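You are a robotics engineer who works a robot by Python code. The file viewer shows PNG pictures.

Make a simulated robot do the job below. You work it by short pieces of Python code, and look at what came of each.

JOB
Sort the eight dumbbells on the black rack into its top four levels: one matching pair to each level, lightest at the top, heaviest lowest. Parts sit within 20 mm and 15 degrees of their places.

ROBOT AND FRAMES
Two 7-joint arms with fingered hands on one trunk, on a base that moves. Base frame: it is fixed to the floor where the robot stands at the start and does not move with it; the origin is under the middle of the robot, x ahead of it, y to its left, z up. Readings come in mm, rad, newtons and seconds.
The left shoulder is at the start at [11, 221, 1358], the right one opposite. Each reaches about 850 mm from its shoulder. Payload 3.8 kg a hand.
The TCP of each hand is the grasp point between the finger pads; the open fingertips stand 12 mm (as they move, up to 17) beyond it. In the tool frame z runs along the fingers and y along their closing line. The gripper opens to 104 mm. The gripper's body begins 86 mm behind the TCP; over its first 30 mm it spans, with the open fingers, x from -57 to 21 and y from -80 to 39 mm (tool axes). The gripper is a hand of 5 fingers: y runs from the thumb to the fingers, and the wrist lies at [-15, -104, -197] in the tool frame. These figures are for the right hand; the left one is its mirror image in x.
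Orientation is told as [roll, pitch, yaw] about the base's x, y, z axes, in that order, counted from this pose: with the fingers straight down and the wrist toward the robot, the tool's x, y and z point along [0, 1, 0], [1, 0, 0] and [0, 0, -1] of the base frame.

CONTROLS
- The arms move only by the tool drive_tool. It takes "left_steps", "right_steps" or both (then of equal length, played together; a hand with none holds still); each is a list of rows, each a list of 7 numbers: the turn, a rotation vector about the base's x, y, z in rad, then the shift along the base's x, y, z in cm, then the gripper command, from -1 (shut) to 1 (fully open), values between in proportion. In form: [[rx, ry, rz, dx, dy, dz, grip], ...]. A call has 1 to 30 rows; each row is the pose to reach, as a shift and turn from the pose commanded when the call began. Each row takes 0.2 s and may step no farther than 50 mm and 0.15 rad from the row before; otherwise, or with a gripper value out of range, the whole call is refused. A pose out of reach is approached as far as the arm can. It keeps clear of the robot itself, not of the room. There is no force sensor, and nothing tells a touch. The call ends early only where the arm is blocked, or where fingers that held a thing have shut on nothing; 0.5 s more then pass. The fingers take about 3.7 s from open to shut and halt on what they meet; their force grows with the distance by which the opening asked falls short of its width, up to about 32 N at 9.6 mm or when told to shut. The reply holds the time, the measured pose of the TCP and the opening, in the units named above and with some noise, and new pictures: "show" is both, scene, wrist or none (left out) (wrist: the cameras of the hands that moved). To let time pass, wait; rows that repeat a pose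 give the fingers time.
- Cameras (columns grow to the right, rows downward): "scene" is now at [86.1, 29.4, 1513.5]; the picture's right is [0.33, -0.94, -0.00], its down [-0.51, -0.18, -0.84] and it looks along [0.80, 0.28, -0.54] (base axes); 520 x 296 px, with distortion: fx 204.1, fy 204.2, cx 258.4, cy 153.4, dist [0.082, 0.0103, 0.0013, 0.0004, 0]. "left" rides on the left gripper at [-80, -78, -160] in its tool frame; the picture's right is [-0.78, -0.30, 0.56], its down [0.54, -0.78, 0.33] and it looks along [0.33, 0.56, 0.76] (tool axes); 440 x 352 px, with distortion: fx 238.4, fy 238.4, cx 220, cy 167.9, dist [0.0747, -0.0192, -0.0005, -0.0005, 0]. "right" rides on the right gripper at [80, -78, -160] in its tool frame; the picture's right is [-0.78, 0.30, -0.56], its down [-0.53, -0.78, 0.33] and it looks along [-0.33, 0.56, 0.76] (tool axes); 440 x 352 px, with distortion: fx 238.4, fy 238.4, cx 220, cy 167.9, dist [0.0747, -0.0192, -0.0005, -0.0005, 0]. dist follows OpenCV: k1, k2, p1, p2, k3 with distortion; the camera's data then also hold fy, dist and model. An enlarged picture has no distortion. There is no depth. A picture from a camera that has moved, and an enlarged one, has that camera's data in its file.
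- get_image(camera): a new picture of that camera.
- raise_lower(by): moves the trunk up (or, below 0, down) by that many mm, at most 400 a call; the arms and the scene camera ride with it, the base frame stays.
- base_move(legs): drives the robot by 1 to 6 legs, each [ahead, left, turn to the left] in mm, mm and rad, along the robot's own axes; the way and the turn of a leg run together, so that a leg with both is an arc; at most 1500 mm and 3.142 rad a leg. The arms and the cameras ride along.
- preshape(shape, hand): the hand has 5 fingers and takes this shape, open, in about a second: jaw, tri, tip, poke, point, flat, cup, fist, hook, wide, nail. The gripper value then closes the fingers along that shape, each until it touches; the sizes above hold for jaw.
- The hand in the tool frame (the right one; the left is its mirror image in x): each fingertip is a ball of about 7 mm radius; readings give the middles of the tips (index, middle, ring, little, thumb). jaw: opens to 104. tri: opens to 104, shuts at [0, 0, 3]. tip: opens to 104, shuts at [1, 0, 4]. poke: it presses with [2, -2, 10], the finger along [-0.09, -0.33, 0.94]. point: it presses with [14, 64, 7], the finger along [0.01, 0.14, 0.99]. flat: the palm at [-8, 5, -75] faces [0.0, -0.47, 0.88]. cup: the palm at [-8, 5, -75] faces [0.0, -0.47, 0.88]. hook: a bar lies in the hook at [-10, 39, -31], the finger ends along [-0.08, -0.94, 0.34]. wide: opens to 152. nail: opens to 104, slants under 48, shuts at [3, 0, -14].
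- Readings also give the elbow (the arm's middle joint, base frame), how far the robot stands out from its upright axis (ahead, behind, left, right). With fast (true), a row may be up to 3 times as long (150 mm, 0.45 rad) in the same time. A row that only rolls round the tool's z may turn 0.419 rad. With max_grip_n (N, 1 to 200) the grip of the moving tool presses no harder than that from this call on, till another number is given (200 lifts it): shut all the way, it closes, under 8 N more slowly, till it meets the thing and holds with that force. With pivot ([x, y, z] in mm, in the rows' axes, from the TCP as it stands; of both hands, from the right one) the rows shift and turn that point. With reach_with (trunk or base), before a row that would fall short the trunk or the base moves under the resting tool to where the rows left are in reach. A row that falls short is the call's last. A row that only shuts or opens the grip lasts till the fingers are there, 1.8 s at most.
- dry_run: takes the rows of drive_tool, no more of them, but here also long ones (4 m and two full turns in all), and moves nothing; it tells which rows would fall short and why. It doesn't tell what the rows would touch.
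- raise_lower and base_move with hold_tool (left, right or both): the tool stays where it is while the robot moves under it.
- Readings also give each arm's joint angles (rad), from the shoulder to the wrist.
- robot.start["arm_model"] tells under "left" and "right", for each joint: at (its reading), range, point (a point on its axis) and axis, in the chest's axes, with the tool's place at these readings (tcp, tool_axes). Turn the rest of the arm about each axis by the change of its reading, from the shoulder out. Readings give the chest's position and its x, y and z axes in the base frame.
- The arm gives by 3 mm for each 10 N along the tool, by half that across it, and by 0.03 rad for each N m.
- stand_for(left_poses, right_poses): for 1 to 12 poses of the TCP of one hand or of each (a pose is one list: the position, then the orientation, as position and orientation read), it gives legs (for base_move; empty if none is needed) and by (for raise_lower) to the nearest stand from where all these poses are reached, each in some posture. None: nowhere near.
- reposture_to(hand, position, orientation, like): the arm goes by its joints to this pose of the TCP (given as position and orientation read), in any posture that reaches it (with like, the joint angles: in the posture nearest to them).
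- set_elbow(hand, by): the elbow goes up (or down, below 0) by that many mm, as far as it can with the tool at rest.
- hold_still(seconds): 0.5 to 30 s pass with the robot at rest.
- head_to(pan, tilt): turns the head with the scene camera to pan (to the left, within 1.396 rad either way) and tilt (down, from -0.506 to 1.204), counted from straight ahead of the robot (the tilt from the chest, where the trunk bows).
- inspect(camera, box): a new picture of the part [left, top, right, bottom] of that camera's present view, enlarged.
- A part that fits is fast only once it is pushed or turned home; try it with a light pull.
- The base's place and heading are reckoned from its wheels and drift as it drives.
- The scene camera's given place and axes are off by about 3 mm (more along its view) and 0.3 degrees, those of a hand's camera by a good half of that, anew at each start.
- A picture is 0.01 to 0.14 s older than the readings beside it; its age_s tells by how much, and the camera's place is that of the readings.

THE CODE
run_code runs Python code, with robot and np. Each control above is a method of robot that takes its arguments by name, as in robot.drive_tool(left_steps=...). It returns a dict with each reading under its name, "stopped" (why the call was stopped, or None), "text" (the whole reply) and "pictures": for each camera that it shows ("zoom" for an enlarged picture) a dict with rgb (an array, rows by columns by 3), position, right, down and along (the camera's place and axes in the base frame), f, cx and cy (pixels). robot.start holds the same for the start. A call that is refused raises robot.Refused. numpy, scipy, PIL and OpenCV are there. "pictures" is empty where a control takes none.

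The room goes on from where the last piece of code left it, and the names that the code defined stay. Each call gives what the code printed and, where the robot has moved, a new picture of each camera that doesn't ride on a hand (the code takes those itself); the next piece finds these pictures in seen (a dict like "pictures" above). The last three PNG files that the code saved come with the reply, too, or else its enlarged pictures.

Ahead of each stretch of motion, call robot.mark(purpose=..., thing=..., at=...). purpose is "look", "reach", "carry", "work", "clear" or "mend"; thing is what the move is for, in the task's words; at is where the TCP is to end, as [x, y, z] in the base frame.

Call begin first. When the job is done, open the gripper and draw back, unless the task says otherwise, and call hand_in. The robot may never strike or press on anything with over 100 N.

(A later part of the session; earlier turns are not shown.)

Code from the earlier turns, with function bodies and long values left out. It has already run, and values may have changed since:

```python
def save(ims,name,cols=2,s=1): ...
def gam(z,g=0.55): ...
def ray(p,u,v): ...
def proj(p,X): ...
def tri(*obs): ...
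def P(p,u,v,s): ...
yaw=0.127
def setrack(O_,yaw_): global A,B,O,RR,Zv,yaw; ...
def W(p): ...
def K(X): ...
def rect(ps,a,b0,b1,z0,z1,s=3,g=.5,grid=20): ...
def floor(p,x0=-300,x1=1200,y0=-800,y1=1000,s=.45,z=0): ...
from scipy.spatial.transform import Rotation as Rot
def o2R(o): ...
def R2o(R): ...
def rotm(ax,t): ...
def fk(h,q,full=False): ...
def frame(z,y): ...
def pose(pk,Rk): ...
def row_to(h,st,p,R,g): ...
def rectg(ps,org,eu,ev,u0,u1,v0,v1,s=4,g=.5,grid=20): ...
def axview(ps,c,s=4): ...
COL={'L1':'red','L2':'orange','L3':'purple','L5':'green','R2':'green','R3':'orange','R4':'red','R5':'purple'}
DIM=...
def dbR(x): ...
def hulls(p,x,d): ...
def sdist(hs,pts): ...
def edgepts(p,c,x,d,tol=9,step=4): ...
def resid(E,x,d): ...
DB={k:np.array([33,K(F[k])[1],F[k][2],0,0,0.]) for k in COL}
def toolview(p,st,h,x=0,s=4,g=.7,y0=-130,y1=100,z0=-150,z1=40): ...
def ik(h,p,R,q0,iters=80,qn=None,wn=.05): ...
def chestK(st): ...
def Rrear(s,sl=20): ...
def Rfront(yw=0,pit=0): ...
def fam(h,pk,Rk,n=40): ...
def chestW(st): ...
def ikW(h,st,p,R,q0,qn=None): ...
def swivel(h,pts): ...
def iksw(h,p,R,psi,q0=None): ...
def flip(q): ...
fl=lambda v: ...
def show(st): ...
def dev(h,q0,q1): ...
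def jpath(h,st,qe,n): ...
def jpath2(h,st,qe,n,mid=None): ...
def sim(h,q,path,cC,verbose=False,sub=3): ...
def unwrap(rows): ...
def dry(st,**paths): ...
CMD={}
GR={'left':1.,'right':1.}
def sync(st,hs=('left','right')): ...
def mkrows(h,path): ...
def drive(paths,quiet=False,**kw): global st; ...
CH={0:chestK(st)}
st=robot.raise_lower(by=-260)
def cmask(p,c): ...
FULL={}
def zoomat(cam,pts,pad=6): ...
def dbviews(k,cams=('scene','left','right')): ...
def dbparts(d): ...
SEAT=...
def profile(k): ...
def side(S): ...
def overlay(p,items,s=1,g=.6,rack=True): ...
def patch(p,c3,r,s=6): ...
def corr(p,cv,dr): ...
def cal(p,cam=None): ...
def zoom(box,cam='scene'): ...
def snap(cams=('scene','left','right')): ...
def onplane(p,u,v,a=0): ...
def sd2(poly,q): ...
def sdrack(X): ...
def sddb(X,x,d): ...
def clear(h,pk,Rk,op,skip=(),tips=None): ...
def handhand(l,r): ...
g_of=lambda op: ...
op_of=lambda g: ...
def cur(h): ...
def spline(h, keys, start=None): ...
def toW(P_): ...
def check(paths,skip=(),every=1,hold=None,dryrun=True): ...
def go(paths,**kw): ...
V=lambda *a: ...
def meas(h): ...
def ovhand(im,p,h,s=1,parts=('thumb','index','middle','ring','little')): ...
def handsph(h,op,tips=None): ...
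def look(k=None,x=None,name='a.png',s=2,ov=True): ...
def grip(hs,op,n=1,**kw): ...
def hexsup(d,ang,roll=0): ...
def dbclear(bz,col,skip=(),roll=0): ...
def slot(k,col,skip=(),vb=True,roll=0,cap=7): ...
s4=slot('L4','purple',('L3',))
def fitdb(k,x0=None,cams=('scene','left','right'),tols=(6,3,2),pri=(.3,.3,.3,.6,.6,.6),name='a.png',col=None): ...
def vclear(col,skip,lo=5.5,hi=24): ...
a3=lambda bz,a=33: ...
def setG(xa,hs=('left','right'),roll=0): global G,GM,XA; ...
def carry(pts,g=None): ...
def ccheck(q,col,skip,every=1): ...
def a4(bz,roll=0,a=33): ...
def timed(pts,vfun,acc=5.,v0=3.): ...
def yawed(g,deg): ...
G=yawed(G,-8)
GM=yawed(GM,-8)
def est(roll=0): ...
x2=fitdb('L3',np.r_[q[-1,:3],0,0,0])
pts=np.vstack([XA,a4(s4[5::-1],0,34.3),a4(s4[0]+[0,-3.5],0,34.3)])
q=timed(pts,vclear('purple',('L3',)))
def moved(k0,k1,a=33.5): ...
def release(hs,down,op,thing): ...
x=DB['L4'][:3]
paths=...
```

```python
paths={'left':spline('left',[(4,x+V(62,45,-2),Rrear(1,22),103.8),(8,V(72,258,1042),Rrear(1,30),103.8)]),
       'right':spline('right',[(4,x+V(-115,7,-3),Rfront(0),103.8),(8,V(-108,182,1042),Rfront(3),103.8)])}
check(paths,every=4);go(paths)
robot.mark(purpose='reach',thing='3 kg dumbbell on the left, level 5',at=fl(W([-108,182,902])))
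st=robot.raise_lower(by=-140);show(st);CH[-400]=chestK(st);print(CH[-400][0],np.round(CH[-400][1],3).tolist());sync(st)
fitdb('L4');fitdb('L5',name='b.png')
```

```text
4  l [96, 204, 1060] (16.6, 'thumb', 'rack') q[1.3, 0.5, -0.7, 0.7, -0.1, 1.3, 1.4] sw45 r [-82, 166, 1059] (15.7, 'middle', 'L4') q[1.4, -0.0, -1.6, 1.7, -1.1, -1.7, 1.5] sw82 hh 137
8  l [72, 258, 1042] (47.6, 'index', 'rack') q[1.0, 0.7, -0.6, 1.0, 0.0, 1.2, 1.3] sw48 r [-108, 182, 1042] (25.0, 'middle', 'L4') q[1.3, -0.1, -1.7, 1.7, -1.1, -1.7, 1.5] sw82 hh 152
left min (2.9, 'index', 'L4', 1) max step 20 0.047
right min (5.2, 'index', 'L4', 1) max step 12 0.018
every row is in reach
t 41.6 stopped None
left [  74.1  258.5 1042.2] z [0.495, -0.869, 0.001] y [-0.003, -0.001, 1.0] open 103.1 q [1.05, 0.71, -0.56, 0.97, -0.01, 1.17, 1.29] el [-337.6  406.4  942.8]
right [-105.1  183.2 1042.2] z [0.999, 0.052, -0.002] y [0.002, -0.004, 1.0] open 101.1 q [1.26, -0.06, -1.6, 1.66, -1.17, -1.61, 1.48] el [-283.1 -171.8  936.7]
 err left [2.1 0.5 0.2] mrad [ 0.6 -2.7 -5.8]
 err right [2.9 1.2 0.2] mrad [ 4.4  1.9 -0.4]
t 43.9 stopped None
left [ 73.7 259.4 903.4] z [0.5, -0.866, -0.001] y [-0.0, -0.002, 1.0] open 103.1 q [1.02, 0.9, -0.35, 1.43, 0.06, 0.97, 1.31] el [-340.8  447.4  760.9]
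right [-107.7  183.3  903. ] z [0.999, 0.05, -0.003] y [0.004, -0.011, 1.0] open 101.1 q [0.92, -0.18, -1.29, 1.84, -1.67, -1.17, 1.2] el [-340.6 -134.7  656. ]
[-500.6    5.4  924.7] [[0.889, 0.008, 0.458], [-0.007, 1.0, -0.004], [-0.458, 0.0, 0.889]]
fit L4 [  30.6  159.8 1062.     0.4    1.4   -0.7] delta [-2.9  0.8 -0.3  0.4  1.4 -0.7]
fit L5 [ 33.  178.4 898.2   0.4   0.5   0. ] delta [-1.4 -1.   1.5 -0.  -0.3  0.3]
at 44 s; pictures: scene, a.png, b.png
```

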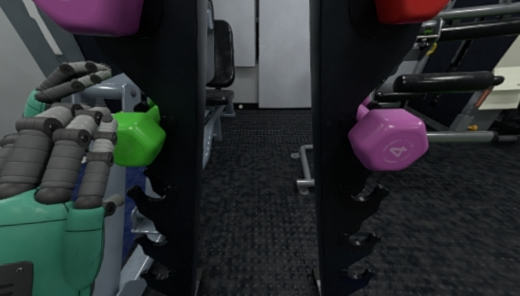

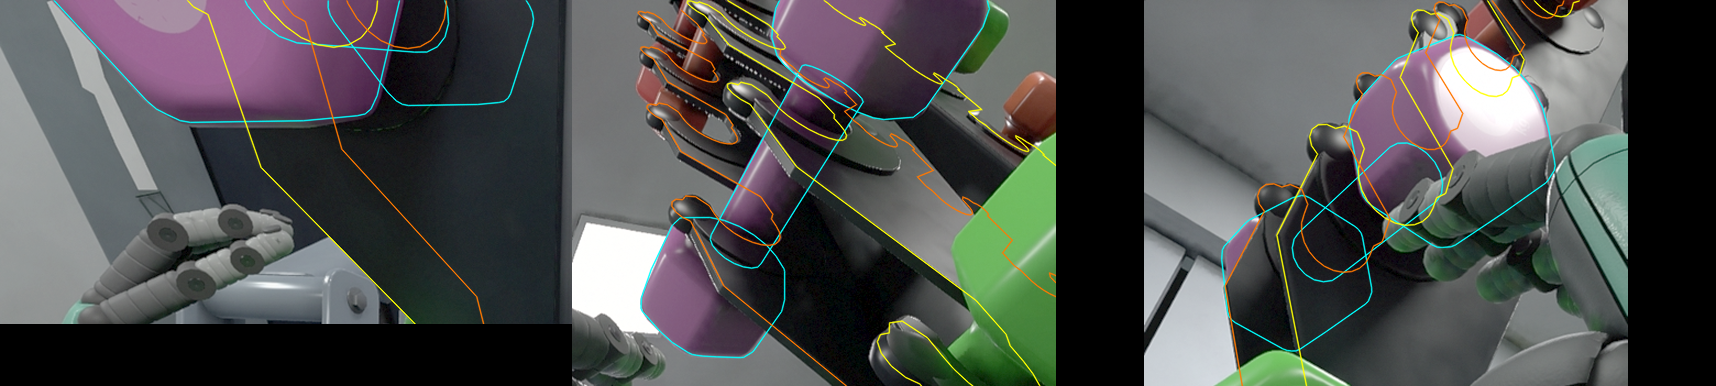

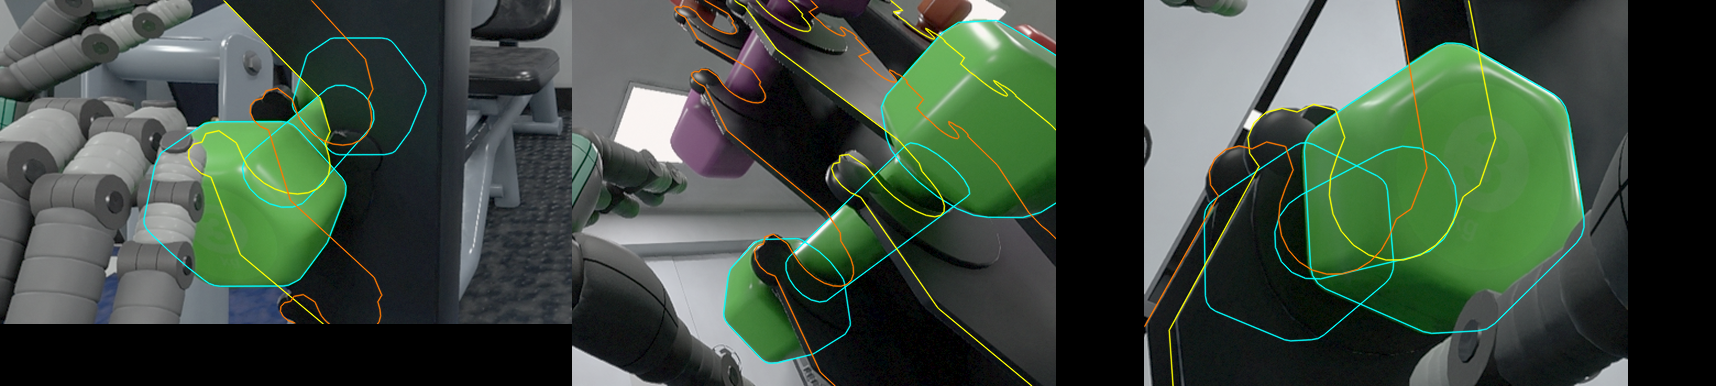

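```python
DB['L4']=V(31,159.5,1062.2,0,0,0);DB['L5']=V(33.5,178.7,898.3,0,0,0)
def precheck(q,col,skip,g,sag=3):
    ap=DIM[col][2];mn={}
    for h in g:
        m=1 if h=='right' else -1;t=ap+4.7
        tips=np.array([[6,t+1-sag,4],[-11,t+1-sag,4],[-28,t+1-sag,0],[-43,t-2.5,-12],[0,-t+1-sag,3]])*[m,1,1]
        pm=carry(q,{h:(g[h][0]+V(0,0,sag-1),g[h][1])})[h];d={}
        for i,w in enumerate(pm):
            cl=clear(h,*w,skip=skip,tips=tips);d[cl[1:]]=min(d.get(cl[1:],(99,)),(cl[0],i+1))
        print(h,sorted([(v,k) for k,v in d.items() if v[0]<15]))
    print('db min',np.min([np.ravel(dbclear(p[1:3],col,skip,np.radians(p[3]))) for p in q[2:-3]],0),'rows',len(q))
s5=slot('L5','green',('L5',));s3=slot('L3','green',('L5',))
g={'left':(V(70,2,0),Rrear(1,17)),'right':(V(-78,6,0),Rfront(0))}
pts=np.vstack([a4(s5[:6]),a4([(228,965),(252,1020),(252,1090),(235,1165)]),a4(s3[::-1])])
q=timed(pts,vclear('green',('L5',)));precheck(q,'green',('L5',),g)
x=DB['L5'][:3]
paths={'left':spline('left',[(4,x+V(64,42,1),Rrear(1,19),98),(8,x+g['left'][0],g['left'][1],94)]),
       'right':spline('right',[(4,x+V(-110,6,1),Rfront(1),98),(8,x+g['right'][0],g['right'][1],94)])}
check(paths,every=4)
cp_=carry(q,g);check({h:paths[h]+cp_[h] for h in g},skip=('L5',),every=5)
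```

```text
L5 green [(178.8, 899.0, -0.1, 91.3), (178.8, 907.0, 5.5, 83.3), (178.9, 916.5, 6.2, 73.8), (184.0, 927.8, 7.2, 62.5), (193.3, 936.5, 7.0, 53.7), (205.2, 941.4, 7.1, 50.4), (221.5, 941.0, 8.9, 55.8), (240.6, 933.3, 12.1, 71.8), (257.1, 916.7, 15.4, 94.9)]
L3 green [(137.7, 1175.5, -0.1, 41.4), (137.7, 1183.5, 5.5, 36.2), (137.8, 1193.0, 6.2, 26.8), (143.9, 1203.5, 6.0, 17.3), (153.3, 1211.1, 4.8, 14.8), (164.3, 1217.2, 6.1, 19.5), (180.5, 1217.5, 8.9, 33.3), (199.5, 1209.8, 12.1, 53.6), (216.1, 1193.2, 15.4, 62.8)]
left [((6.8, 4), ('thumb', 'rack'))]
right [((3.6, 31), ('ring', 'L2')), ((4.5, 29), ('little', 'L2')), ((6.7, 13), ('little', 'L4'))]
db min [ 4.8 12.4] rows 37
4  l [98, 221, 899] (17.5, 'thumb', 'rack') q[1.3, 0.7, -0.5, 1.1, -0.0, 1.2, 1.4] sw42 r [-76, 185, 899] (19.7, 'thumb', 'L5') q[1.0, -0.2, -1.2, 1.8, -1.7, -1.2, 1.2] sw47 hh 143
8  l [104, 181, 898] (6.6, 'thumb', 'L5') q[1.3, 0.7, -0.6, 1.1, -0.1, 1.1, 1.4] sw42 r [-44, 185, 898] (7.9, 'thumb', 'L5') q[1.0, -0.2, -1.2, 1.7, -1.7, -1.1, 1.3] sw47 hh 106
left min (6.6, 'thumb', 'L5', 8) max step 15 0.065
right min (7.9, 'thumb', 'L5', 8) max step 11 0.012
every row is in reach
5  l [100, 209, 899] (15.4, 'thumb', 'rack') q[1.3, 0.7, -0.5, 1.1, -0.0, 1.2, 1.4] sw42 r [-67, 185, 899] (52.2, 'middle', 'rack') q[1.0, -0.2, -1.2, 1.7, -1.7, -1.2, 1.3] sw47 hh 133
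10  l [103, 181, 910] (7.5, 'thumb', 'rack') q[1.3, 0.7, -0.6, 1.1, -0.1, 1.1, 1.4] sw42 r [-45, 185, 910] (32.8, 'index', 'rack') q[1.0, -0.2, -1.2, 1.7, -1.6, -1.1, 1.3] sw47 hh 109
15  l [103, 200, 939] (14.7, 'thumb', 'rack') q[1.4, 0.7, -0.6, 1.1, -0.1, 1.1, 1.5] sw42 r [-45, 204, 939] (34.0, 'thumb', 'rack') q[1.0, -0.3, -1.2, 1.6, -1.6, -1.1, 1.2] sw47 hh 109
20  l [103, 247, 993] (42.4, 'index', 'rack') q[1.5, 0.8, -0.6, 1.1, -0.1, 1.2, 1.6] sw39 r [-45, 251, 993] (23.1, 'little', 'L4') q[1.3, -0.4, -1.2, 1.4, -1.4, -1.3, 1.2] sw62 FAIL hh 109
25  l [103, 254, 1084] (43.9, 'thumb', 'L4') q[1.7, 0.8, -0.6, 1.0, -0.1, 1.1, 1.8] sw34 r [-45, 258, 1084] (17.1, 'little', 'L4') q[1.9, -0.4, -1.3, 1.4, -0.9, -1.5, 1.2] sw95 FAIL hh 109
30  l [103, 221, 1190] (36.7, 'index', 'rack') q[2.0, 0.7, -0.7, 0.9, -0.2, 1.0, 1.9] sw31 r [-45, 225, 1190] (37.7, 'ring', 'rack') q[2.2, -0.4, -1.1, 1.4, -0.6, -1.5, 1.1] sw105 hh 109
35  l [103, 171, 1217] (21.8, 'thumb', 'rack') q[2.0, 0.6, -0.7, 0.9, -0.2, 0.9, 1.9] sw35 r [-45, 175, 1217] (26.4, 'ring', 'L2') q[2.2, -0.2, -1.0, 1.6, -0.6, -1.5, 1.0] sw104 hh 109
40  l [103, 146, 1204] (7.3, 'thumb', 'rack') q[2.0, 0.6, -0.7, 1.0, -0.2, 0.8, 1.9] sw38 r [-45, 150, 1204] (25.6, 'ring', 'L2') q[2.1, -0.2, -1.1, 1.7, -0.6, -1.5, 1.0] sw103 hh 109
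45  l [103, 140, 1176] (6.2, 'index', 'rack') q[1.9, 0.6, -0.7, 1.1, -0.2, 0.8, 1.9] sw39 r [-45, 144, 1176] (32.3, 'thumb', 'rack') q[2.1, -0.1, -1.1, 1.8, -0.6, -1.5, 1.0] sw102 hh 109
left min (5.3, 'thumb', 'rack', 12) max step 24 0.065
right min (5.2, 'little', 'L4', 23) max step 24 0.012
every row is in reach
at 44 s; pictures: scene
```

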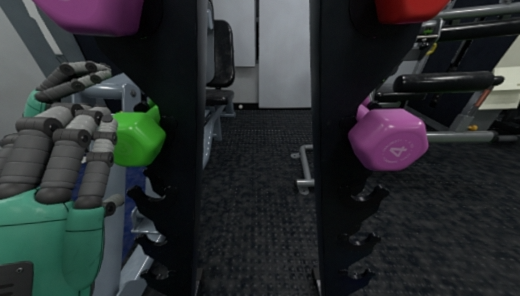

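```python
g={'left':(V(70,2,0),Rrear(1,17)),'right':(V(-81,6,0),Rfront(8))}
mid5=[(226,958),(256,1005),(258,1075),(238,1160)]
pts=np.vstack([a4(s5[:6]),a4(mid5,0,[33,12,5,25]),a4(s3[::-1],[-2,-4,-7,-9,-9,-7,-2,0,0])])
q=timed(pts,vclear('green',('L5',)));precheck(q,'green',('L5',),g)
paths={'left':spline('left',[(4,x+V(64,42,1),Rrear(1,19),98),(8,x+g['left'][0],g['left'][1],94)]),
       'right':spline('right',[(4,x+V(-112,6,1),Rfront(7),98),(8,x+g['right'][0],g['right'][1],94)])}
cp_=carry(q,g);check({h:paths[h]+cp_[h] for h in g},skip=('L5',),every=3)
print([ (i,round(float(sdrack(np.vstack([dbparts(DIM['green'])[j] for j in(0,2)])+p[:3]).min()),1)) for i,p in enumerate(q)])
```

```text
left [((6.8, 4), ('thumb', 'rack'))]
right [((0.9, 29), ('little', 'L2')), ((4.7, 32), ('ring', 'L2')), ((14.4, 14), ('little', 'L4'))]
db min [ 4.9 15.5] rows 37
3  l [92, 232, 900] (17.4, 'thumb', 'rack') q[1.2, 0.8, -0.5, 1.2, -0.0, 1.1, 1.4] sw42 r [-87, 184, 900] (62.4, 'middle', 'L4') q[0.9, -0.1, -1.2, 1.8, -1.6, -1.1, 1.3] sw48 hh 149
6  l [102, 196, 899] (12.4, 'thumb', 'rack') q[1.3, 0.7, -0.6, 1.1, -0.1, 1.2, 1.4] sw42 r [-59, 185, 899] (43.3, 'middle', 'rack') q[1.0, -0.1, -1.2, 1.8, -1.6, -1.1, 1.3] sw49 hh 121
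9  l [103, 181, 904] (7.5, 'thumb', 'rack') q[1.3, 0.7, -0.6, 1.1, -0.1, 1.1, 1.4] sw42 r [-48, 185, 904] (33.1, 'ring', 'rack') q[1.0, -0.1, -1.2, 1.8, -1.6, -1.0, 1.3] sw49 hh 113
12  l [103, 183, 923] (5.3, 'thumb', 'rack') q[1.3, 0.7, -0.6, 1.2, -0.1, 1.1, 1.5] sw42 r [-48, 187, 923] (33.6, 'ring', 'rack') q[1.0, -0.2, -1.2, 1.8, -1.5, -1.0, 1.3] sw48 hh 113
15  l [103, 200, 938] (14.6, 'thumb', 'rack') q[1.4, 0.7, -0.6, 1.1, -0.1, 1.1, 1.5] sw42 r [-48, 204, 938] (34.9, 'ring', 'rack') q[1.1, -0.2, -1.1, 1.7, -1.5, -1.0, 1.2] sw48 hh 113
18  l [103, 225, 954] (35.1, 'thumb', 'rack') q[1.4, 0.7, -0.6, 1.1, -0.1, 1.2, 1.5] sw40 r [-48, 229, 954] (31.1, 'ring', 'L4') q[1.1, -0.3, -1.1, 1.7, -1.5, -1.0, 1.2] sw49 hh 113
21  l [82, 258, 1005] (45.2, 'index', 'rack') q[1.4, 0.8, -0.5, 1.2, -0.0, 1.1, 1.7] sw39 r [-69, 262, 1005] (30.5, 'little', 'L4') q[1.3, -0.4, -1.2, 1.6, -1.4, -1.1, 1.1] sw58 FAIL hh 113
24  l [75, 260, 1071] (41.3, 'index', 'rack') q[1.6, 0.9, -0.5, 1.2, -0.1, 1.1, 1.8] sw37 r [-76, 264, 1071] (20.3, 'little', 'L4') q[1.7, -0.4, -1.2, 1.6, -1.0, -1.3, 1.1] sw80 FAIL hh 113
27  l [89, 248, 1138] (58.4, 'index', 'rack') q[1.8, 0.8, -0.6, 1.0, -0.1, 1.0, 1.9] sw33 r [-62, 252, 1138] (46.4, 'little', 'L4') q[1.9, -0.4, -1.1, 1.5, -0.8, -1.4, 1.1] sw90 FAIL hh 113
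30  l [103, 217, 1194] (35.9, 'index', 'rack') q[2.0, 0.7, -0.7, 0.9, -0.2, 1.0, 1.9] sw31 r [-48, 221, 1194] (37.6, 'ring', 'rack') q[2.0, -0.4, -1.0, 1.5, -0.7, -1.3, 1.0] sw90 hh 113
33  l [103, 186, 1217] (26.9, 'thumb', 'rack') q[2.0, 0.6, -0.6, 1.0, -0.2, 0.8, 1.9] sw32 r [-48, 190, 1216] (30.1, 'little', 'L2') q[2.0, -0.3, -0.9, 1.6, -0.6, -1.3, 0.8] sw91 hh 113
36  l [103, 163, 1216] (13.8, 'thumb', 'rack') q[1.9, 0.6, -0.6, 1.1, -0.1, 0.8, 1.8] sw33 r [-48, 167, 1216] (20.1, 'little', 'L2') q[2.0, -0.2, -0.9, 1.7, -0.5, -1.3, 0.7] sw91 hh 113
39  l [103, 150, 1207] (7.1, 'thumb', 'rack') q[1.9, 0.6, -0.6, 1.1, -0.1, 0.7, 1.8] sw35 r [-48, 154, 1206] (20.5, 'ring', 'L2') q[2.0, -0.2, -0.9, 1.8, -0.5, -1.3, 0.8] sw89 hh 113
42  l [103, 140, 1192] (6.2, 'thumb', 'rack') q[1.9, 0.6, -0.7, 1.1, -0.2, 0.8, 1.9] sw38 r [-48, 144, 1192] (31.4, 'middle', 'L2') q[1.9, -0.2, -0.9, 1.8, -0.6, -1.3, 0.9] sw87 hh 113
45  l [103, 140, 1176] (6.2, 'index', 'rack') q[1.9, 0.6, -0.7, 1.1, -0.2, 0.8, 1.9] sw39 r [-48, 144, 1176] (33.1, 'ring', 'rack') q[1.8, -0.2, -1.0, 1.8, -0.7, -1.3, 0.9] sw85 hh 113
left min (5.3, 'thumb', 'rack', 12) max step 24 0.065
right min (16.2, 'little', 'L4', 23) max step 24 0.046
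every row is in reach
[(0, 9.6), (1, 9.6), (2, 9.6), (3, 9.6), (4, 9.6), (5, 9.6), (6, 9.6), (7, 9.6), (8, 9.8), (9, 15.7), (10, 20.8), (11, 19.9), (12, 16.6), (13, 18.0), (14, 14.7), (15, 12.3), (16, 23.1), (17, 28.6), (18, 29.8), (19, 21.7), (20, 14.5), (21, 11.0), (22, 10.1), (23, 9.9), (24, 9.7), (25, 9.6), (26, 9.6), (27, 9.6), (28, 9.6), (29, 9.6), (30, 9.6), (31, 9.6), (32, 9.6), (33, 9.6), (34, 9.6), (35, 9.6), (36, 9.6)]
at 44 s; pictures: scene
```

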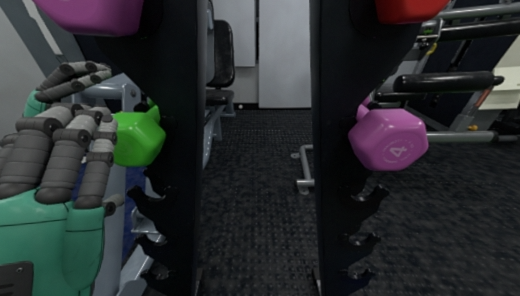

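```python
cp,cR=chestK(st)
for pk_ in ([-69,258,1005],[-76,258,1071],[-48,185,900]):
  for yw in (4,8):
    print(pk_,yw,[(psi,np.round(iksw('right',cR.T@(V(*pk_)-cp),cR.T@Rfront(yw),np.radians(psi),st['right_joint angles'])[0][[1,5]],2).tolist()) for psi in(45,60,75,90,105)])
```

```text
[-69, 258, 1005] 4 [(45, [-0.54, -1.05]), (60, [-0.47, -1.22]), (75, [-0.41, -1.38]), (90, [-0.36, -1.54]), (105, [-0.34, -1.67])]
[-69, 258, 1005] 8 [(45, [-0.51, -0.99]), (60, [-0.43, -1.16]), (75, [-0.36, -1.33]), (90, [-0.32, -1.49]), (105, [-0.29, -1.62])]
[-76, 258, 1071] 4 [(45, [-0.66, -1.02]), (60, [-0.56, -1.19]), (75, [-0.48, -1.35]), (90, [-0.42, -1.49]), (105, [-0.37, -1.62])]
[-76, 258, 1071] 8 [(45, [-0.62, -0.97]), (60, [-0.52, -1.14]), (75, [-0.44, -1.3]), (90, [-0.37, -1.45]), (105, [-0.32, -1.57])]
[-48, 185, 900] 4 [(45, [-0.19, -1.05]), (60, [-0.12, -1.24]), (75, [-0.08, -1.43]), (90, [-0.06, -1.6]), (105, [-0.08, -1.76])]
[-48, 185, 900] 8 [(45, [-0.15, -0.99]), (60, [-0.08, -1.18]), (75, [-0.03, -1.37]), (90, [-0.01, -1.54]), (105, [-0.03, -1.71])]
at 44 s; pictures: none, as the robot has not moved
```

```python
robot.mark(purpose='reach',thing='3 kg dumbbell on the left, level 5',at=fl(W(x+g['right'][0])))
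st=robot.base_move(legs=[[0,60,0]],hold_tool='both');show(st);sync(st);print(K(list(st['robot x, y, heading'][:2])+[0]),st['robot x, y, heading'])
xa=fitdb('L4');xb=fitdb('L5',name='b.png')
```

```text
t 45.8 stopped None
left [ 73.8 259.2 901.7] z [0.5, -0.866, -0.004] y [0.003, -0.003, 1.0] open 103.1 q [1.01, 0.83, -0.39, 1.54, 0.04, 0.83, 1.24] el [-331.9  493.7  745.3]
right [-105.8  182.7  902.5] z [0.999, 0.048, -0.006] y [0.006, -0.009, 1.0] open 101.1 q [0.87, -0.0, -1.24, 2.07, -1.62, -1.13, 1.16] el [-345.2 -127.   641.1]
[-600.9   65.     0. ] [96.5, 117.5, 0.148]
fit L4 [  31.   160.9 1064.4    0.8   -0.7   -0.6] delta [-0.   1.4  2.2  0.8 -0.7 -0.6]
fit L5 [ 32.6 179.3 899.5   0.4   0.    1.3] delta [-0.9  0.6  1.2  0.4  0.   1.3]
at 46 s; pictures: scene, a.png, b.png
```

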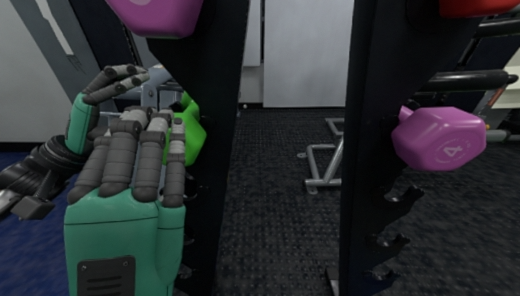

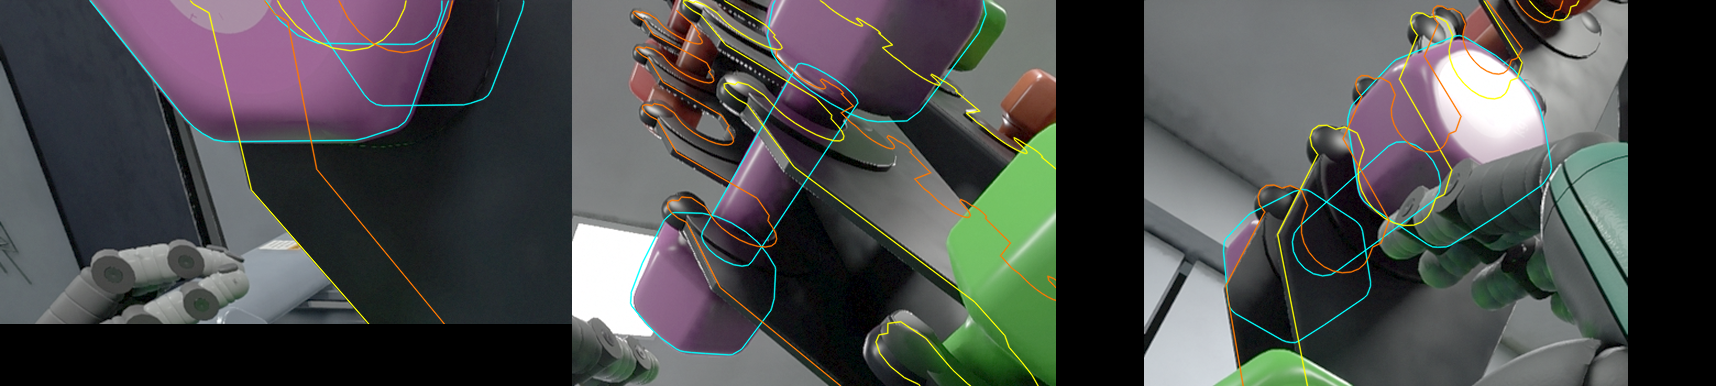

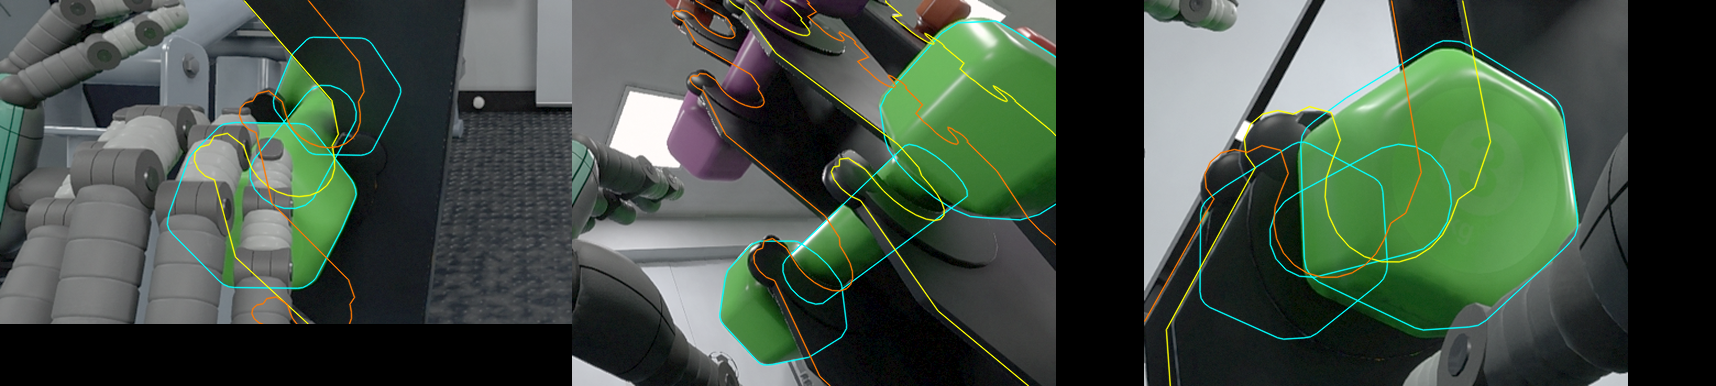

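```python
for i in range(3): print(robot.get_image(camera='left')['pictures']['left']['position'])
setrack(W([0,.8,0]),yaw)
g={'left':(V(70,2,0),Rrear(1,17)),'right':(V(-80,6,0),Rfront(1))}
mid5=[(227,958),(256,1005),(258,1075),(238,1160)]
pts=np.vstack([a4(s5[:6]),a4(mid5),a4(s3[::-1],[-1,-2,-4,-6,-6,-5,-2,0,0])])
q=timed(pts,vclear('green',('L5',)));precheck(q,'green',('L5',),g)
paths={'left':spline('left',[(4,x+V(64,42,1),Rrear(1,19),98),(8,x+g['left'][0],g['left'][1],94)]),
       'right':spline('right',[(4,x+V(-112,6,1),Rfront(2),98),(8,x+g['right'][0],g['right'][1],94)])}
cp_=carry(q,g);check({h:paths[h]+cp_[h] for h in g},skip=('L5',),every=6)
go(paths);grip(('left','right'),0)
setG(x)
robot.mark(purpose='carry',thing='3 kg dumbbell to the left cradle of level 3',at=fl(W(V(33,*s3[0])+G['right'][0])))
look('L5')
```

```text
[568.2 491.8 823.6]
[568.2 491.8 823.6]
[568.2 491.8 823.6]
left [((6.9, 4), ('thumb', 'rack'))]
right [((4.6, 31), ('ring', 'L2')), ((5.1, 29), ('little', 'L2')), ((10.3, 14), ('little', 'L4'))]
db min [ 4.9 15.3] rows 37
6  l [102, 196, 899] (12.4, 'thumb', 'rack') q[1.3, 0.6, -0.6, 1.2, -0.1, 1.0, 1.4] sw44 r [-59, 185, 899] (44.0, 'middle', 'rack') q[0.9, -0.0, -1.2, 1.9, -1.6, -1.1, 1.2] sw47 hh 121
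12  l [103, 183, 922] (5.2, 'thumb', 'rack') q[1.3, 0.6, -0.6, 1.3, -0.1, 1.0, 1.4] sw44 r [-47, 187, 922] (35.9, 'ring', 'rack') q[1.0, -0.1, -1.1, 1.9, -1.5, -1.1, 1.2] sw47 hh 111
18  l [103, 223, 953] (33.5, 'thumb', 'rack') q[1.4, 0.7, -0.6, 1.2, -0.1, 1.0, 1.5] sw43 r [-47, 227, 953] (35.4, 'ring', 'L4') q[1.0, -0.2, -1.1, 1.8, -1.5, -1.1, 1.1] sw47 hh 111
24  l [103, 260, 1071] (47.8, 'index', 'L4') q[1.6, 0.8, -0.6, 1.2, -0.1, 1.0, 1.7] sw39 r [-47, 264, 1071] (15.7, 'little', 'L4') q[1.4, -0.4, -1.1, 1.7, -1.2, -1.2, 0.9] sw61 FAIL hh 111
30  l [103, 217, 1195] (35.7, 'index', 'rack') q[2.0, 0.6, -0.7, 1.1, -0.2, 0.8, 1.9] sw38 r [-47, 221, 1195] (39.7, 'ring', 'rack') q[1.8, -0.4, -0.9, 1.7, -0.9, -1.3, 0.7] sw75 hh 111
36  l [103, 163, 1216] (15.0, 'thumb', 'rack') q[1.9, 0.5, -0.7, 1.1, -0.1, 0.7, 1.8] sw40 r [-47, 167, 1216] (22.6, 'ring', 'L2') q[1.8, -0.3, -0.8, 1.8, -0.7, -1.2, 0.5] sw74 hh 111
42  l [103, 140, 1192] (6.3, 'thumb', 'rack') q[1.9, 0.5, -0.7, 1.2, -0.2, 0.7, 1.8] sw44 r [-47, 144, 1192] (32.8, 'middle', 'L2') q[1.7, -0.2, -0.8, 1.9, -0.8, -1.3, 0.6] sw71 hh 111
45  l [103, 140, 1176] (6.2, 'index', 'rack') q[1.9, 0.6, -0.7, 1.2, -0.2, 0.7, 1.8] sw45 r [-47, 144, 1176] (34.3, 'thumb', 'rack') q[1.6, -0.2, -0.8, 2.0, -0.8, -1.3, 0.7] sw70 hh 111
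left min (5.2, 'thumb', 'rack', 12) max step 23 0.065
right min (10.7, 'little', 'L4', 23) max step 23 0.032
every row is in reach
t 47.8 stopped None
left [104.2 180.6 897.2] z [0.294, -0.956, 0.002] y [0.001, 0.002, 1.0] open 94.0 q [1.3, 0.61, -0.61, 1.23, -0.07, 1.02, 1.36] el [-259.2  440.4  756.5]
right [-47.1 185.4 897.5] z [1.0, 0.018, 0.001] y [-0.001, 0.002, 1.0] open 93.4 q [0.94, -0.03, -1.14, 1.91, -1.6, -1.08, 1.25] el [-325.1 -122.1  652.9]
 err left [ 0.7 -0.1 -1.1] mrad [-2.4  1.4  2.1]
 err right [-0.6  0.7 -0.8] mrad [-2.4 -1.4  0.5]
t 50.0 stopped None
left [102.9 182.1 896.5] z [0.292, -0.956, 0.0] y [0.0, 0.0, 1.0] open 54.7 q [1.3, 0.61, -0.61, 1.23, -0.07, 1.02, 1.36] el [-263.1  435.8  756.1]
right [-46.5 183.8 898.7] z [1.0, 0.019, -0.002] y [0.002, 0.004, 1.0] open 55.2 q [0.94, -0.03, -1.14, 1.92, -1.59, -1.08, 1.25] el [-325.1 -122.1  652.9]
 err left [-0.6  1.4 -1.8] mrad [-0.2  0.   0.1]
 err right [-0.  -0.9  0.4] mrad [-4.3  2.1  1.5]
left [[-6.3, 39.6, 3.9], [11.5, 40.3, 4.6], [27.8, 36.7, 0.0], [43.7, 34.8, -11.9], [-0.7, -37.2, 2.7]]
right [[6.3, 38.7, 4.2], [-10.8, 38.5, 4.4], [-27.9, 37.8, 0.3], [-42.3, 35.1, -11.7], [-0.8, -38.1, 2.7]]
at 50 s; pictures: scene, a.png
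```

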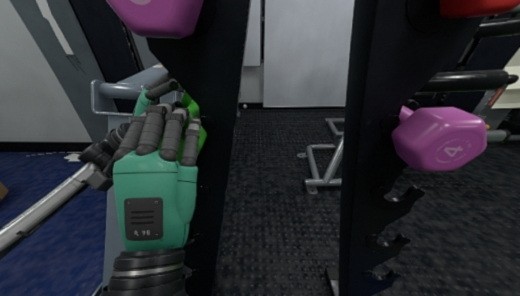

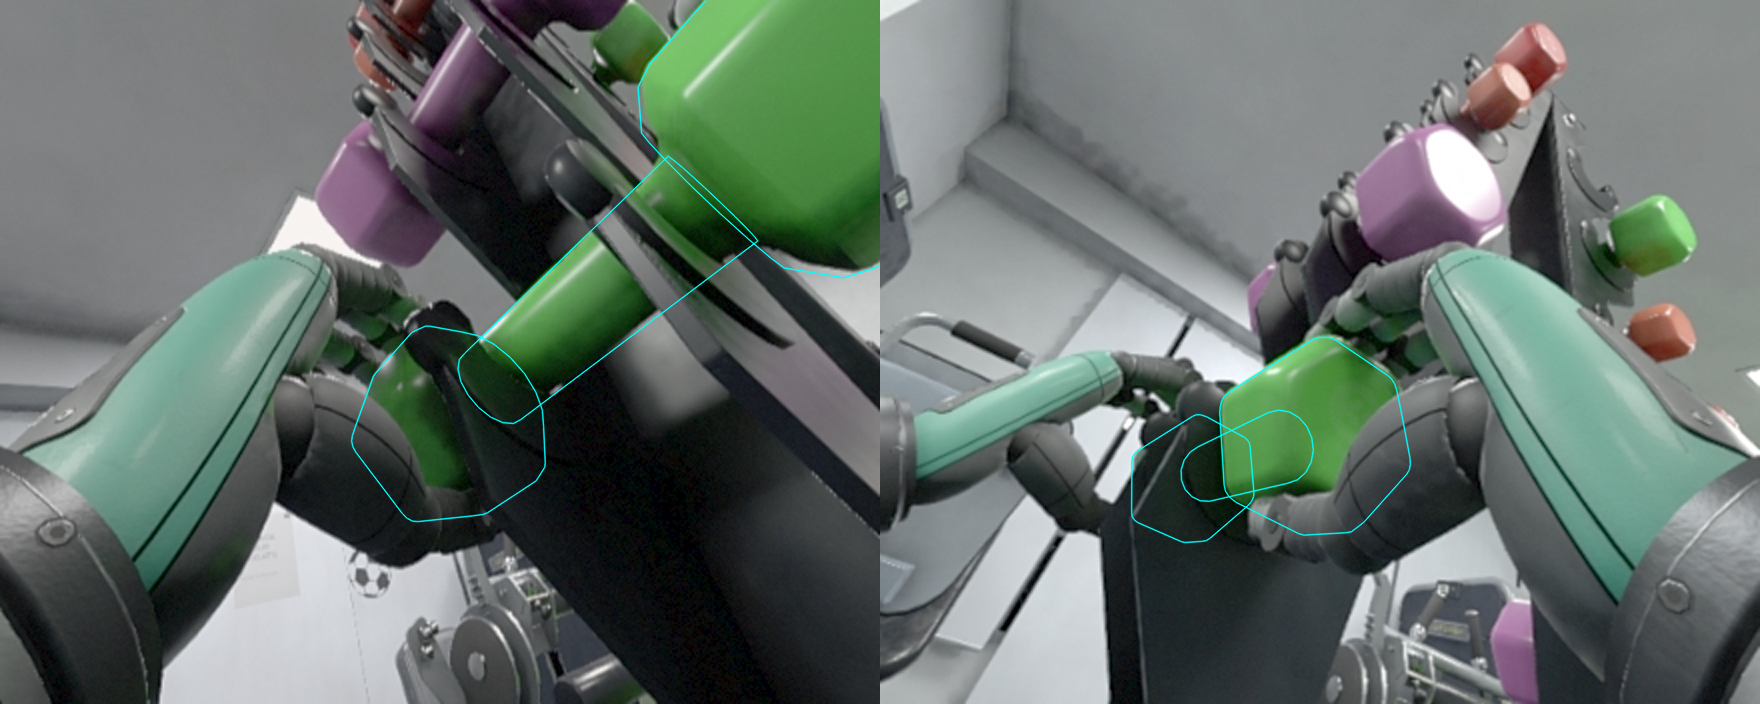

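```python
setG(x-V(-1,0,4.5))
out5=s5[2:6]+[[0,0],[0,2],[0,3],[0,4]]
pts=np.vstack([XA,a4(out5),a4([(228,962),(256,1005),(258,1075),(240,1160),(222,1203)]),a4(s3[6]+[6,0],-4)])
q=timed(pts,vclear('green',('L5',)));print(len(q))
check(carry(q),skip=('L5',),hold=tuple(G),every=8)
go(carry(q));print(st['left_fingertips'],st['right_fingertips']);print(q[-1]);est(-4)
x2=fitdb('L5',np.r_[q[-1,:3],0,0,-4])
```

```text
25
8  l [102, 202, 947] (13.5, 'thumb', 'rack') q[1.4, 0.7, -0.6, 1.3, -0.1, 1.0, 1.5] sw44 r [-48, 206, 947] (22.4, 'middle', 'L4') q[1.0, -0.2, -1.1, 1.9, -1.5, -1.1, 1.1] sw46 hh 111
16  l [102, 260, 1085] (48.7, 'thumb', 'L4') q[1.7, 0.8, -0.6, 1.2, -0.1, 1.0, 1.7] sw39 r [-48, 264, 1085] (36.9, 'little', 'L4') q[1.5, -0.4, -1.0, 1.7, -1.2, -1.2, 0.9] sw65 FAIL hh 111
24  l [102, 194, 1221] (23.8, 'thumb', 'rack') q[2.0, 0.6, -0.7, 1.1, -0.2, 0.8, 1.9] sw39 r [-48, 198, 1221] (25.7, 'little', 'L2') q[1.9, -0.3, -0.8, 1.7, -0.7, -1.3, 0.7] sw79 hh 111
25  l [102, 189, 1222] (22.0, 'thumb', 'rack') q[2.0, 0.6, -0.7, 1.1, -0.2, 0.7, 1.9] sw39 r [-48, 193, 1222] (21.7, 'little', 'L2') q[1.9, -0.3, -0.8, 1.7, -0.7, -1.3, 0.6] sw79 hh 111
left min (4.7, 'thumb', 'rack', 5) max step 24 0.028
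right min (10.8, 'little', 'L4', 13) max step 24 0.028
every row is in reach
t 56.4 stopped None
left [ 102.5  188.3 1221.2] z [0.291, -0.954, 0.066] y [0.007, 0.071, 0.997] open 51.9 q [1.98, 0.58, -0.7, 1.1, -0.16, 0.72, 1.88] el [-207.2  428.3  907.6]
right [ -48.2  193.9 1220.3] z [1.0, 0.016, -0.004] y [0.003, 0.073, 0.997] open 51.7 q [2.41, 0.04, -1.22, 1.75, -0.22, -1.56, 1.16] el [-194.4 -144.3 1023.2]
 err left [ 0.5 -0.5 -0.6] mrad [-1.7  6.4 -2.1]
 err right [-0.2  1.2 -1.3] mrad [-2.9  3.2 -1.6]
[[-6.8, 35.1, 3.2], [11.0, 36.8, 4.2], [27.3, 32.6, 0.4], [43.7, 34.8, -11.9], [-0.2, -41.1, 3.2]] [[5.6, 34.8, 4.2], [-9.4, 34.6, 4.0], [-27.1, 34.3, 0.1], [-42.3, 35.1, -11.7], [0.2, -41.9, 3.1]]
[  33.   186.5 1217.5   -4. ]
by left [  34.1  184.8 1218.7]
by right [  32.8  188.5 1215.8]
fit L5 [  30.8  187.3 1220.6   -0.9   -0.4   -4.1] delta [-2.2  0.8  3.1 -0.9 -0.4 -0.1]
at 56 s; pictures: scene, a.png
```

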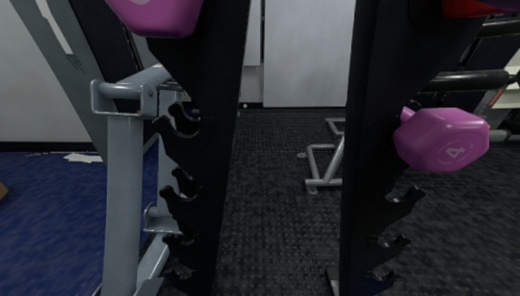

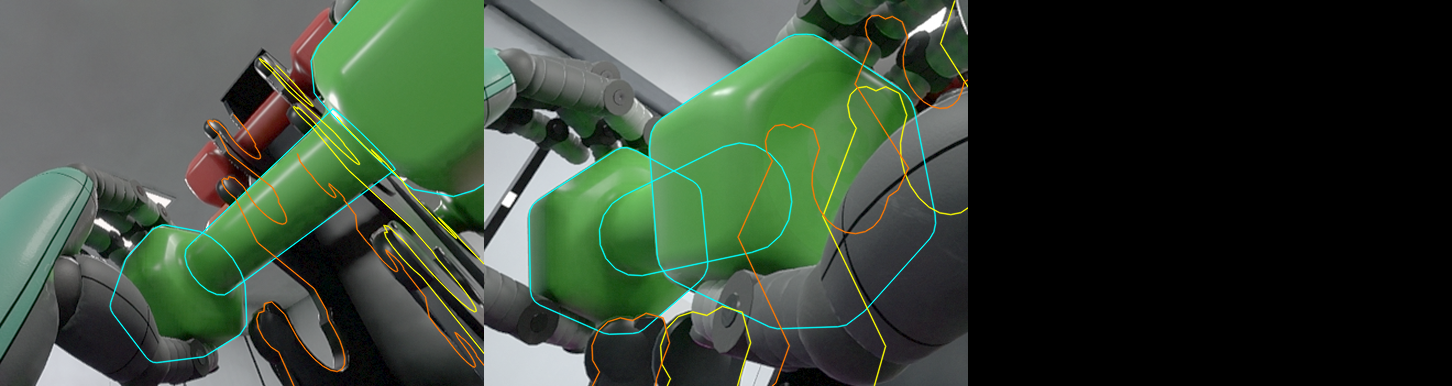

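```python
setG([33,187,1219.3],roll=-4)
pts=np.vstack([XA,a4(s3[5::-1],[-6,-6,-5,-2,0,0],33.5),a4(s3[0]+[0,-6],0,33.5)])
q=timed(pts,vclear('green',('L5',)));ccheck(q,'green',('L5',),2)
go(carry(q));print(st['left_fingertips'],st['right_fingertips']);est()
moved('L5','L3');fitdb('L3')
```

```text
1 [  33.2  181.9 1219.2   -4.7] [10.9 33.7] [(20.1, 'thumb', 'rack'), (19.6, 'little', 'L2')]
3 [  33.5  165.5 1217.4   -6. ] [ 6.4 21.1] [(14.0, 'thumb', 'rack'), (9.4, 'little', 'L2')]
5 [  33.5  155.5 1212.6   -6. ] [ 4.8 16.4] [(9.9, 'thumb', 'rack'), (6.4, 'little', 'L2')]
7 [  33.5  146.9 1206.4   -5.5] [ 5.3 15.5] [(7.7, 'thumb', 'rack'), (7.8, 'ring', 'L2')]
9 [  33.5  139.  1197.    -3.2] [ 6.5 22.3] [(6.7, 'thumb', 'rack'), (13.2, 'ring', 'L2')]
11 [  33.5  137.7 1185.1   -0.1] [ 5.5 34.6] [(7.1, 'thumb', 'rack'), (24.4, 'middle', 'L2')]
13 [  33.5  137.7 1174.2    0. ] [-1.5 40. ] [(7.2, 'thumb', 'rack'), (25.8, 'thumb', 'L4')]
14 [  33.5  137.7 1169.5    0. ] [-6.1 35.4] [(7.2, 'thumb', 'rack'), (21.2, 'thumb', 'L4')]
6  l [102, 153, 1212] (9.0, 'thumb', 'rack') q[1.9, 0.5, -0.7, 1.2, -0.1, 0.6, 1.8] sw42 r [-47, 157, 1212] (6.0, 'little', 'L2') q[2.4, 0.2, -1.2, 1.9, -0.2, -1.5, 1.1] sw125 hh 111
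12  l [102, 139, 1182] (7.1, 'thumb', 'rack') q[1.9, 0.6, -0.7, 1.2, -0.2, 0.7, 1.8] sw46 r [-47, 143, 1182] (27.1, 'middle', 'L2') q[2.3, 0.2, -1.2, 2.0, -0.3, -1.6, 1.2] sw121 hh 111
14  l [102, 139, 1172] (7.2, 'thumb', 'rack') q[1.9, 0.6, -0.7, 1.2, -0.2, 0.7, 1.8] sw46 r [-47, 143, 1172] (22.4, 'thumb', 'L4') q[2.3, 0.2, -1.3, 2.0, -0.3, -1.6, 1.2] sw121 hh 111
left min (6.6, 'thumb', 'rack', 10) max step 9 0.031
right min (5.4, 'little', 'L2', 5) max step 9 0.031
right hand would fall short: row 7, 8, 9, 10, 11, 12, 13, 14 (row 7: the arm would meet the robot's body; short by 8.0 mm and 0.0 rad; another posture of the arm reaches the last pose; with reach_with the robot looks for a place from which the rows are in reach)
t 58.3 stopped None
left [  99.5  147.6 1209.8] z [0.293, -0.951, 0.095] y [0.007, 0.101, 0.995] open 52.0 q [1.91, 0.52, -0.68, 1.18, -0.15, 0.62, 1.8] el [-199.8  414.3  894.5]
right [ -49.2  158.6 1211.7] z [1.0, 0.015, -0.011] y [0.01, 0.104, 0.995] open 52.5 q [2.4, 0.17, -1.22, 1.89, -0.18, -1.55, 1.13] el [-194.7 -181.5 1013.1]
 err left [-3.   8.3 37.6] mrad [-101.5    7.2    0.1]
 err right [-1.7 15.4 39.5] mrad [-104.3    9.7   -1.5]
[[-5.6, 35.4, 4.1], [11.0, 36.8, 4.2], [26.9, 33.6, 0.9], [43.7, 34.8, -11.9], [-1.0, -41.0, 2.4]] [[5.8, 34.1, 4.1], [-9.4, 34.6, 4.0], [-27.1, 33.3, 0.1], [-42.3, 35.1, -11.7], [0.2, -41.9, 3.1]]
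by left [  30.   146.4 1207.8]
by right [  32.   151.8 1210.2]
fit L3 [  35.7  140.1 1185.3    0.1   -1.5   -0.3] delta [ 2.2  2.4  9.8  0.1 -1.5 -0.3]
at 58 s; pictures: scene, a.png
```

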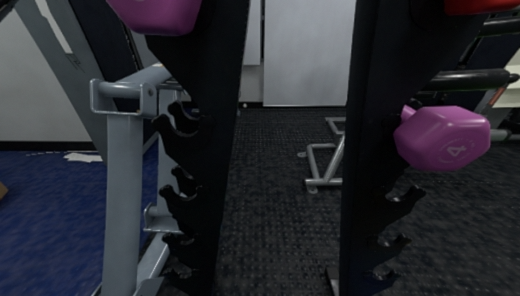

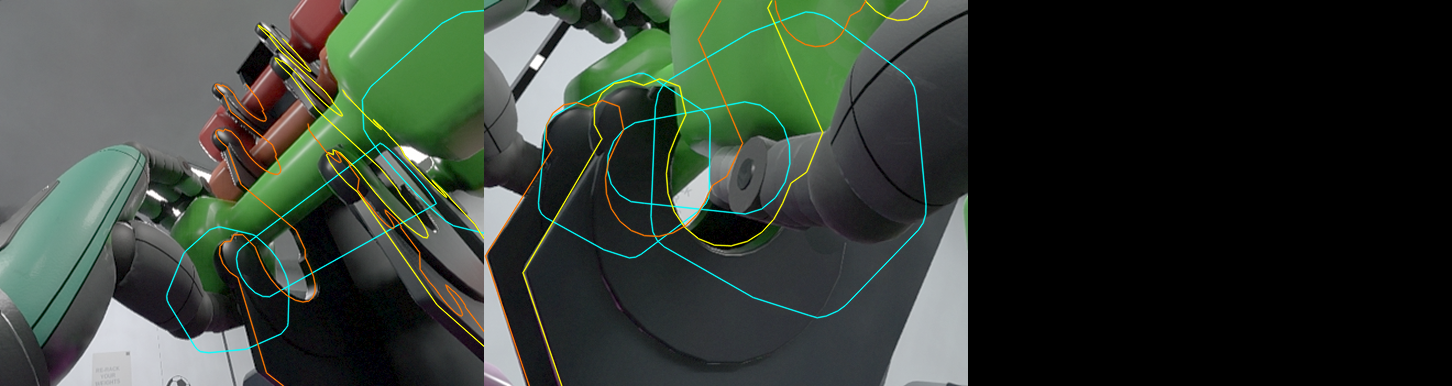

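```python
print(st['text'][-500:])
import re,json
def cmdpos():
    out={}
    t=robot.dry_run(left_steps=[[0,0,0,0,0,0,GR['left']]],right_steps=[[0,0,0,0,0,0,GR['right']]])['text']
    for h in('left','right'):
        T=np.array(json.loads(re.search(h+r' fingertips[^\n]*?: (\[\[.*\]\])',t).group(1)));L_=np.array(st[h+'_fingertips'])
        out[h]=(T-L_@o2R(st[h+'_orientation']).T).mean(0)
    return out
cpn=cmdpos();print({h:K(v) for h,v in cpn.items()});pc=carry(q);print(pc['left'][6][0],pc['right'][6][0],q[6])
print('head cam',K(FULL['scene']['position']))
x3=fitdb('L3',[31,149,1209,-2,0,-6])
```

```text
row 7 (row 7: the arm would meet the robot's body; short by 7.0 mm and 0.0 rad)
left joints allow a turn about the tool's z of: [0.698, -1.222]
right joints allow a turn about the tool's z of: [1.222, -3.142]
trunk travel left (down, up): [-27.0, 429.0]
robot x, y, heading: [96.5, 117.5, 0.148]
stands out: [748.0, 358.0, 428.0, 352.0]
chest position: [200.1, 135.4, 923.7]
chest axes: [[0.8766, 0.1338, -0.4623], [-0.1512, 0.9885, -0.0006], [0.4569, 0.0704, 0.8867]]
head pan, tilt: [-0.002, 0.098]
{'left': array([ 101.3,  149.1, 1207.7]), 'right': array([ -48. ,  158.2, 1211.9])}
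[ 102.5  148.7 1208.9] [ -47.5  152.7 1208.5] [  33.5  146.9 1206.4   -5.5]
head cam [-297.4   63.  1041.4]
fit L3 [  32.4  147.8 1210.4   -3.4   -0.2   -6.8] delta [ 1.4 -1.2  1.4 -1.4 -0.2 -0.8]
at 58 s; pictures: scene, a.png
```

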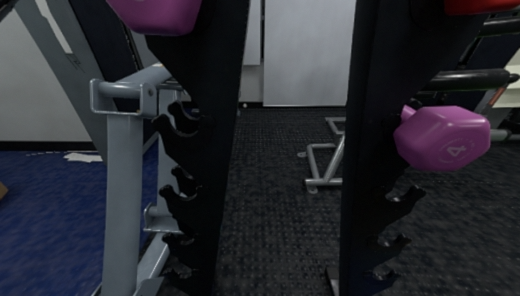

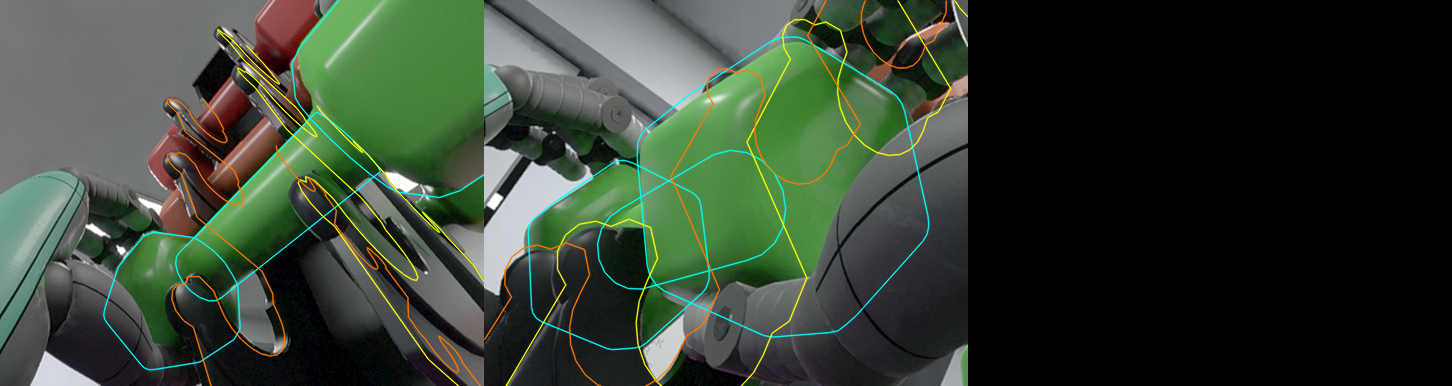

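```python
CMD['left']=(W(pc['left'][6][0]),RR@pc['left'][6][1]);CMD['right']=(cpn['right'],RR@pc['right'][6][1])
def dryok(paths):
    t=' | '.join(l for l in robot.dry_run(**{h+'_steps':mkrows(h,toW(P_)) for h,P_ in paths.items()})['text'].split('\n') if 'fingertips' not in l)
    return ('fall short' not in t),t
def go(paths,**kw):
    ok,t=dryok(paths)
    if not ok: raise RuntimeError(t)
    r=drive({h:toW(P_) for h,P_ in paths.items()},**kw)
    if 'short by' in r['text']: print(r['text']);raise RuntimeError('short')
    return r
def turned(g,h,rv):
    p,R=g[h];Rz=Rot.from_rotvec(np.radians(rv)).as_matrix();pv=p+R@V(-5 if h=='right' else 5,0,3);g=dict(g);g[h]=(pv+Rz@(p-pv),Rz@R);return g
q2=q[6:]
for rv in ([0,0,0],[0,0,-4],[0,0,-8],[0,0,-12],[0,5,0],[0,10,0],[0,4,-6],[0,-8,0]):
    w=np.interp(np.arange(len(q2)),[-1,4],[0,1])
    paths={h:[carry([p],turned(G,'right',V(*rv)*u))[h][0] for p,u in zip(q2,w)] for h in G}
    print(rv,dryok(paths)[1][:130])
```

```text
[0, 0, 0] right hand would fall short: row 1, 2, 3, 4, 5, 6, 7, 8 (row 1: the arm would meet the robot's body; short by 7.0 mm and 0.0 rad; 
[0, 0, -4] right hand would fall short: row 1, 2, 3, 4, 5, 6, 7, 8 (row 1: the arm would meet the robot's body; short by 7.0 mm and 0.017 rad
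[0, 0, -8] right hand would fall short: row 1, 2, 3, 4, 5, 6, 7, 8 (row 1: the arm would meet the robot's body; short by 7.0 mm and 0.035 rad
[0, 0, -12] right hand would fall short: row 1, 2, 3, 4, 5, 6, 7, 8 (row 1: the arm would meet the robot's body; short by 7.0 mm and 0.035 rad
[0, 5, 0] right hand would fall short: row 1, 2, 3, 4, 5, 6, 7, 8 (row 1: the arm would meet the robot's body; short by 7.0 mm and 0.017 rad
[0, 10, 0] right hand would fall short: row 1, 2, 3, 4, 5, 6, 7, 8 (row 1: the arm would meet the robot's body; short by 7.0 mm and 0.035 rad
[0, 4, -6] right hand would fall short: row 1, 2, 3, 4, 5, 6, 7, 8 (row 1: the arm would meet the robot's body; short by 7.0 mm and 0.017 rad
[0, -8, 0] right hand would fall short: row 1, 2 (row 1: the arm would meet the robot's body; short by 7.0 mm and 0.035 rad; another posture
at 58 s; pictures: scene
```

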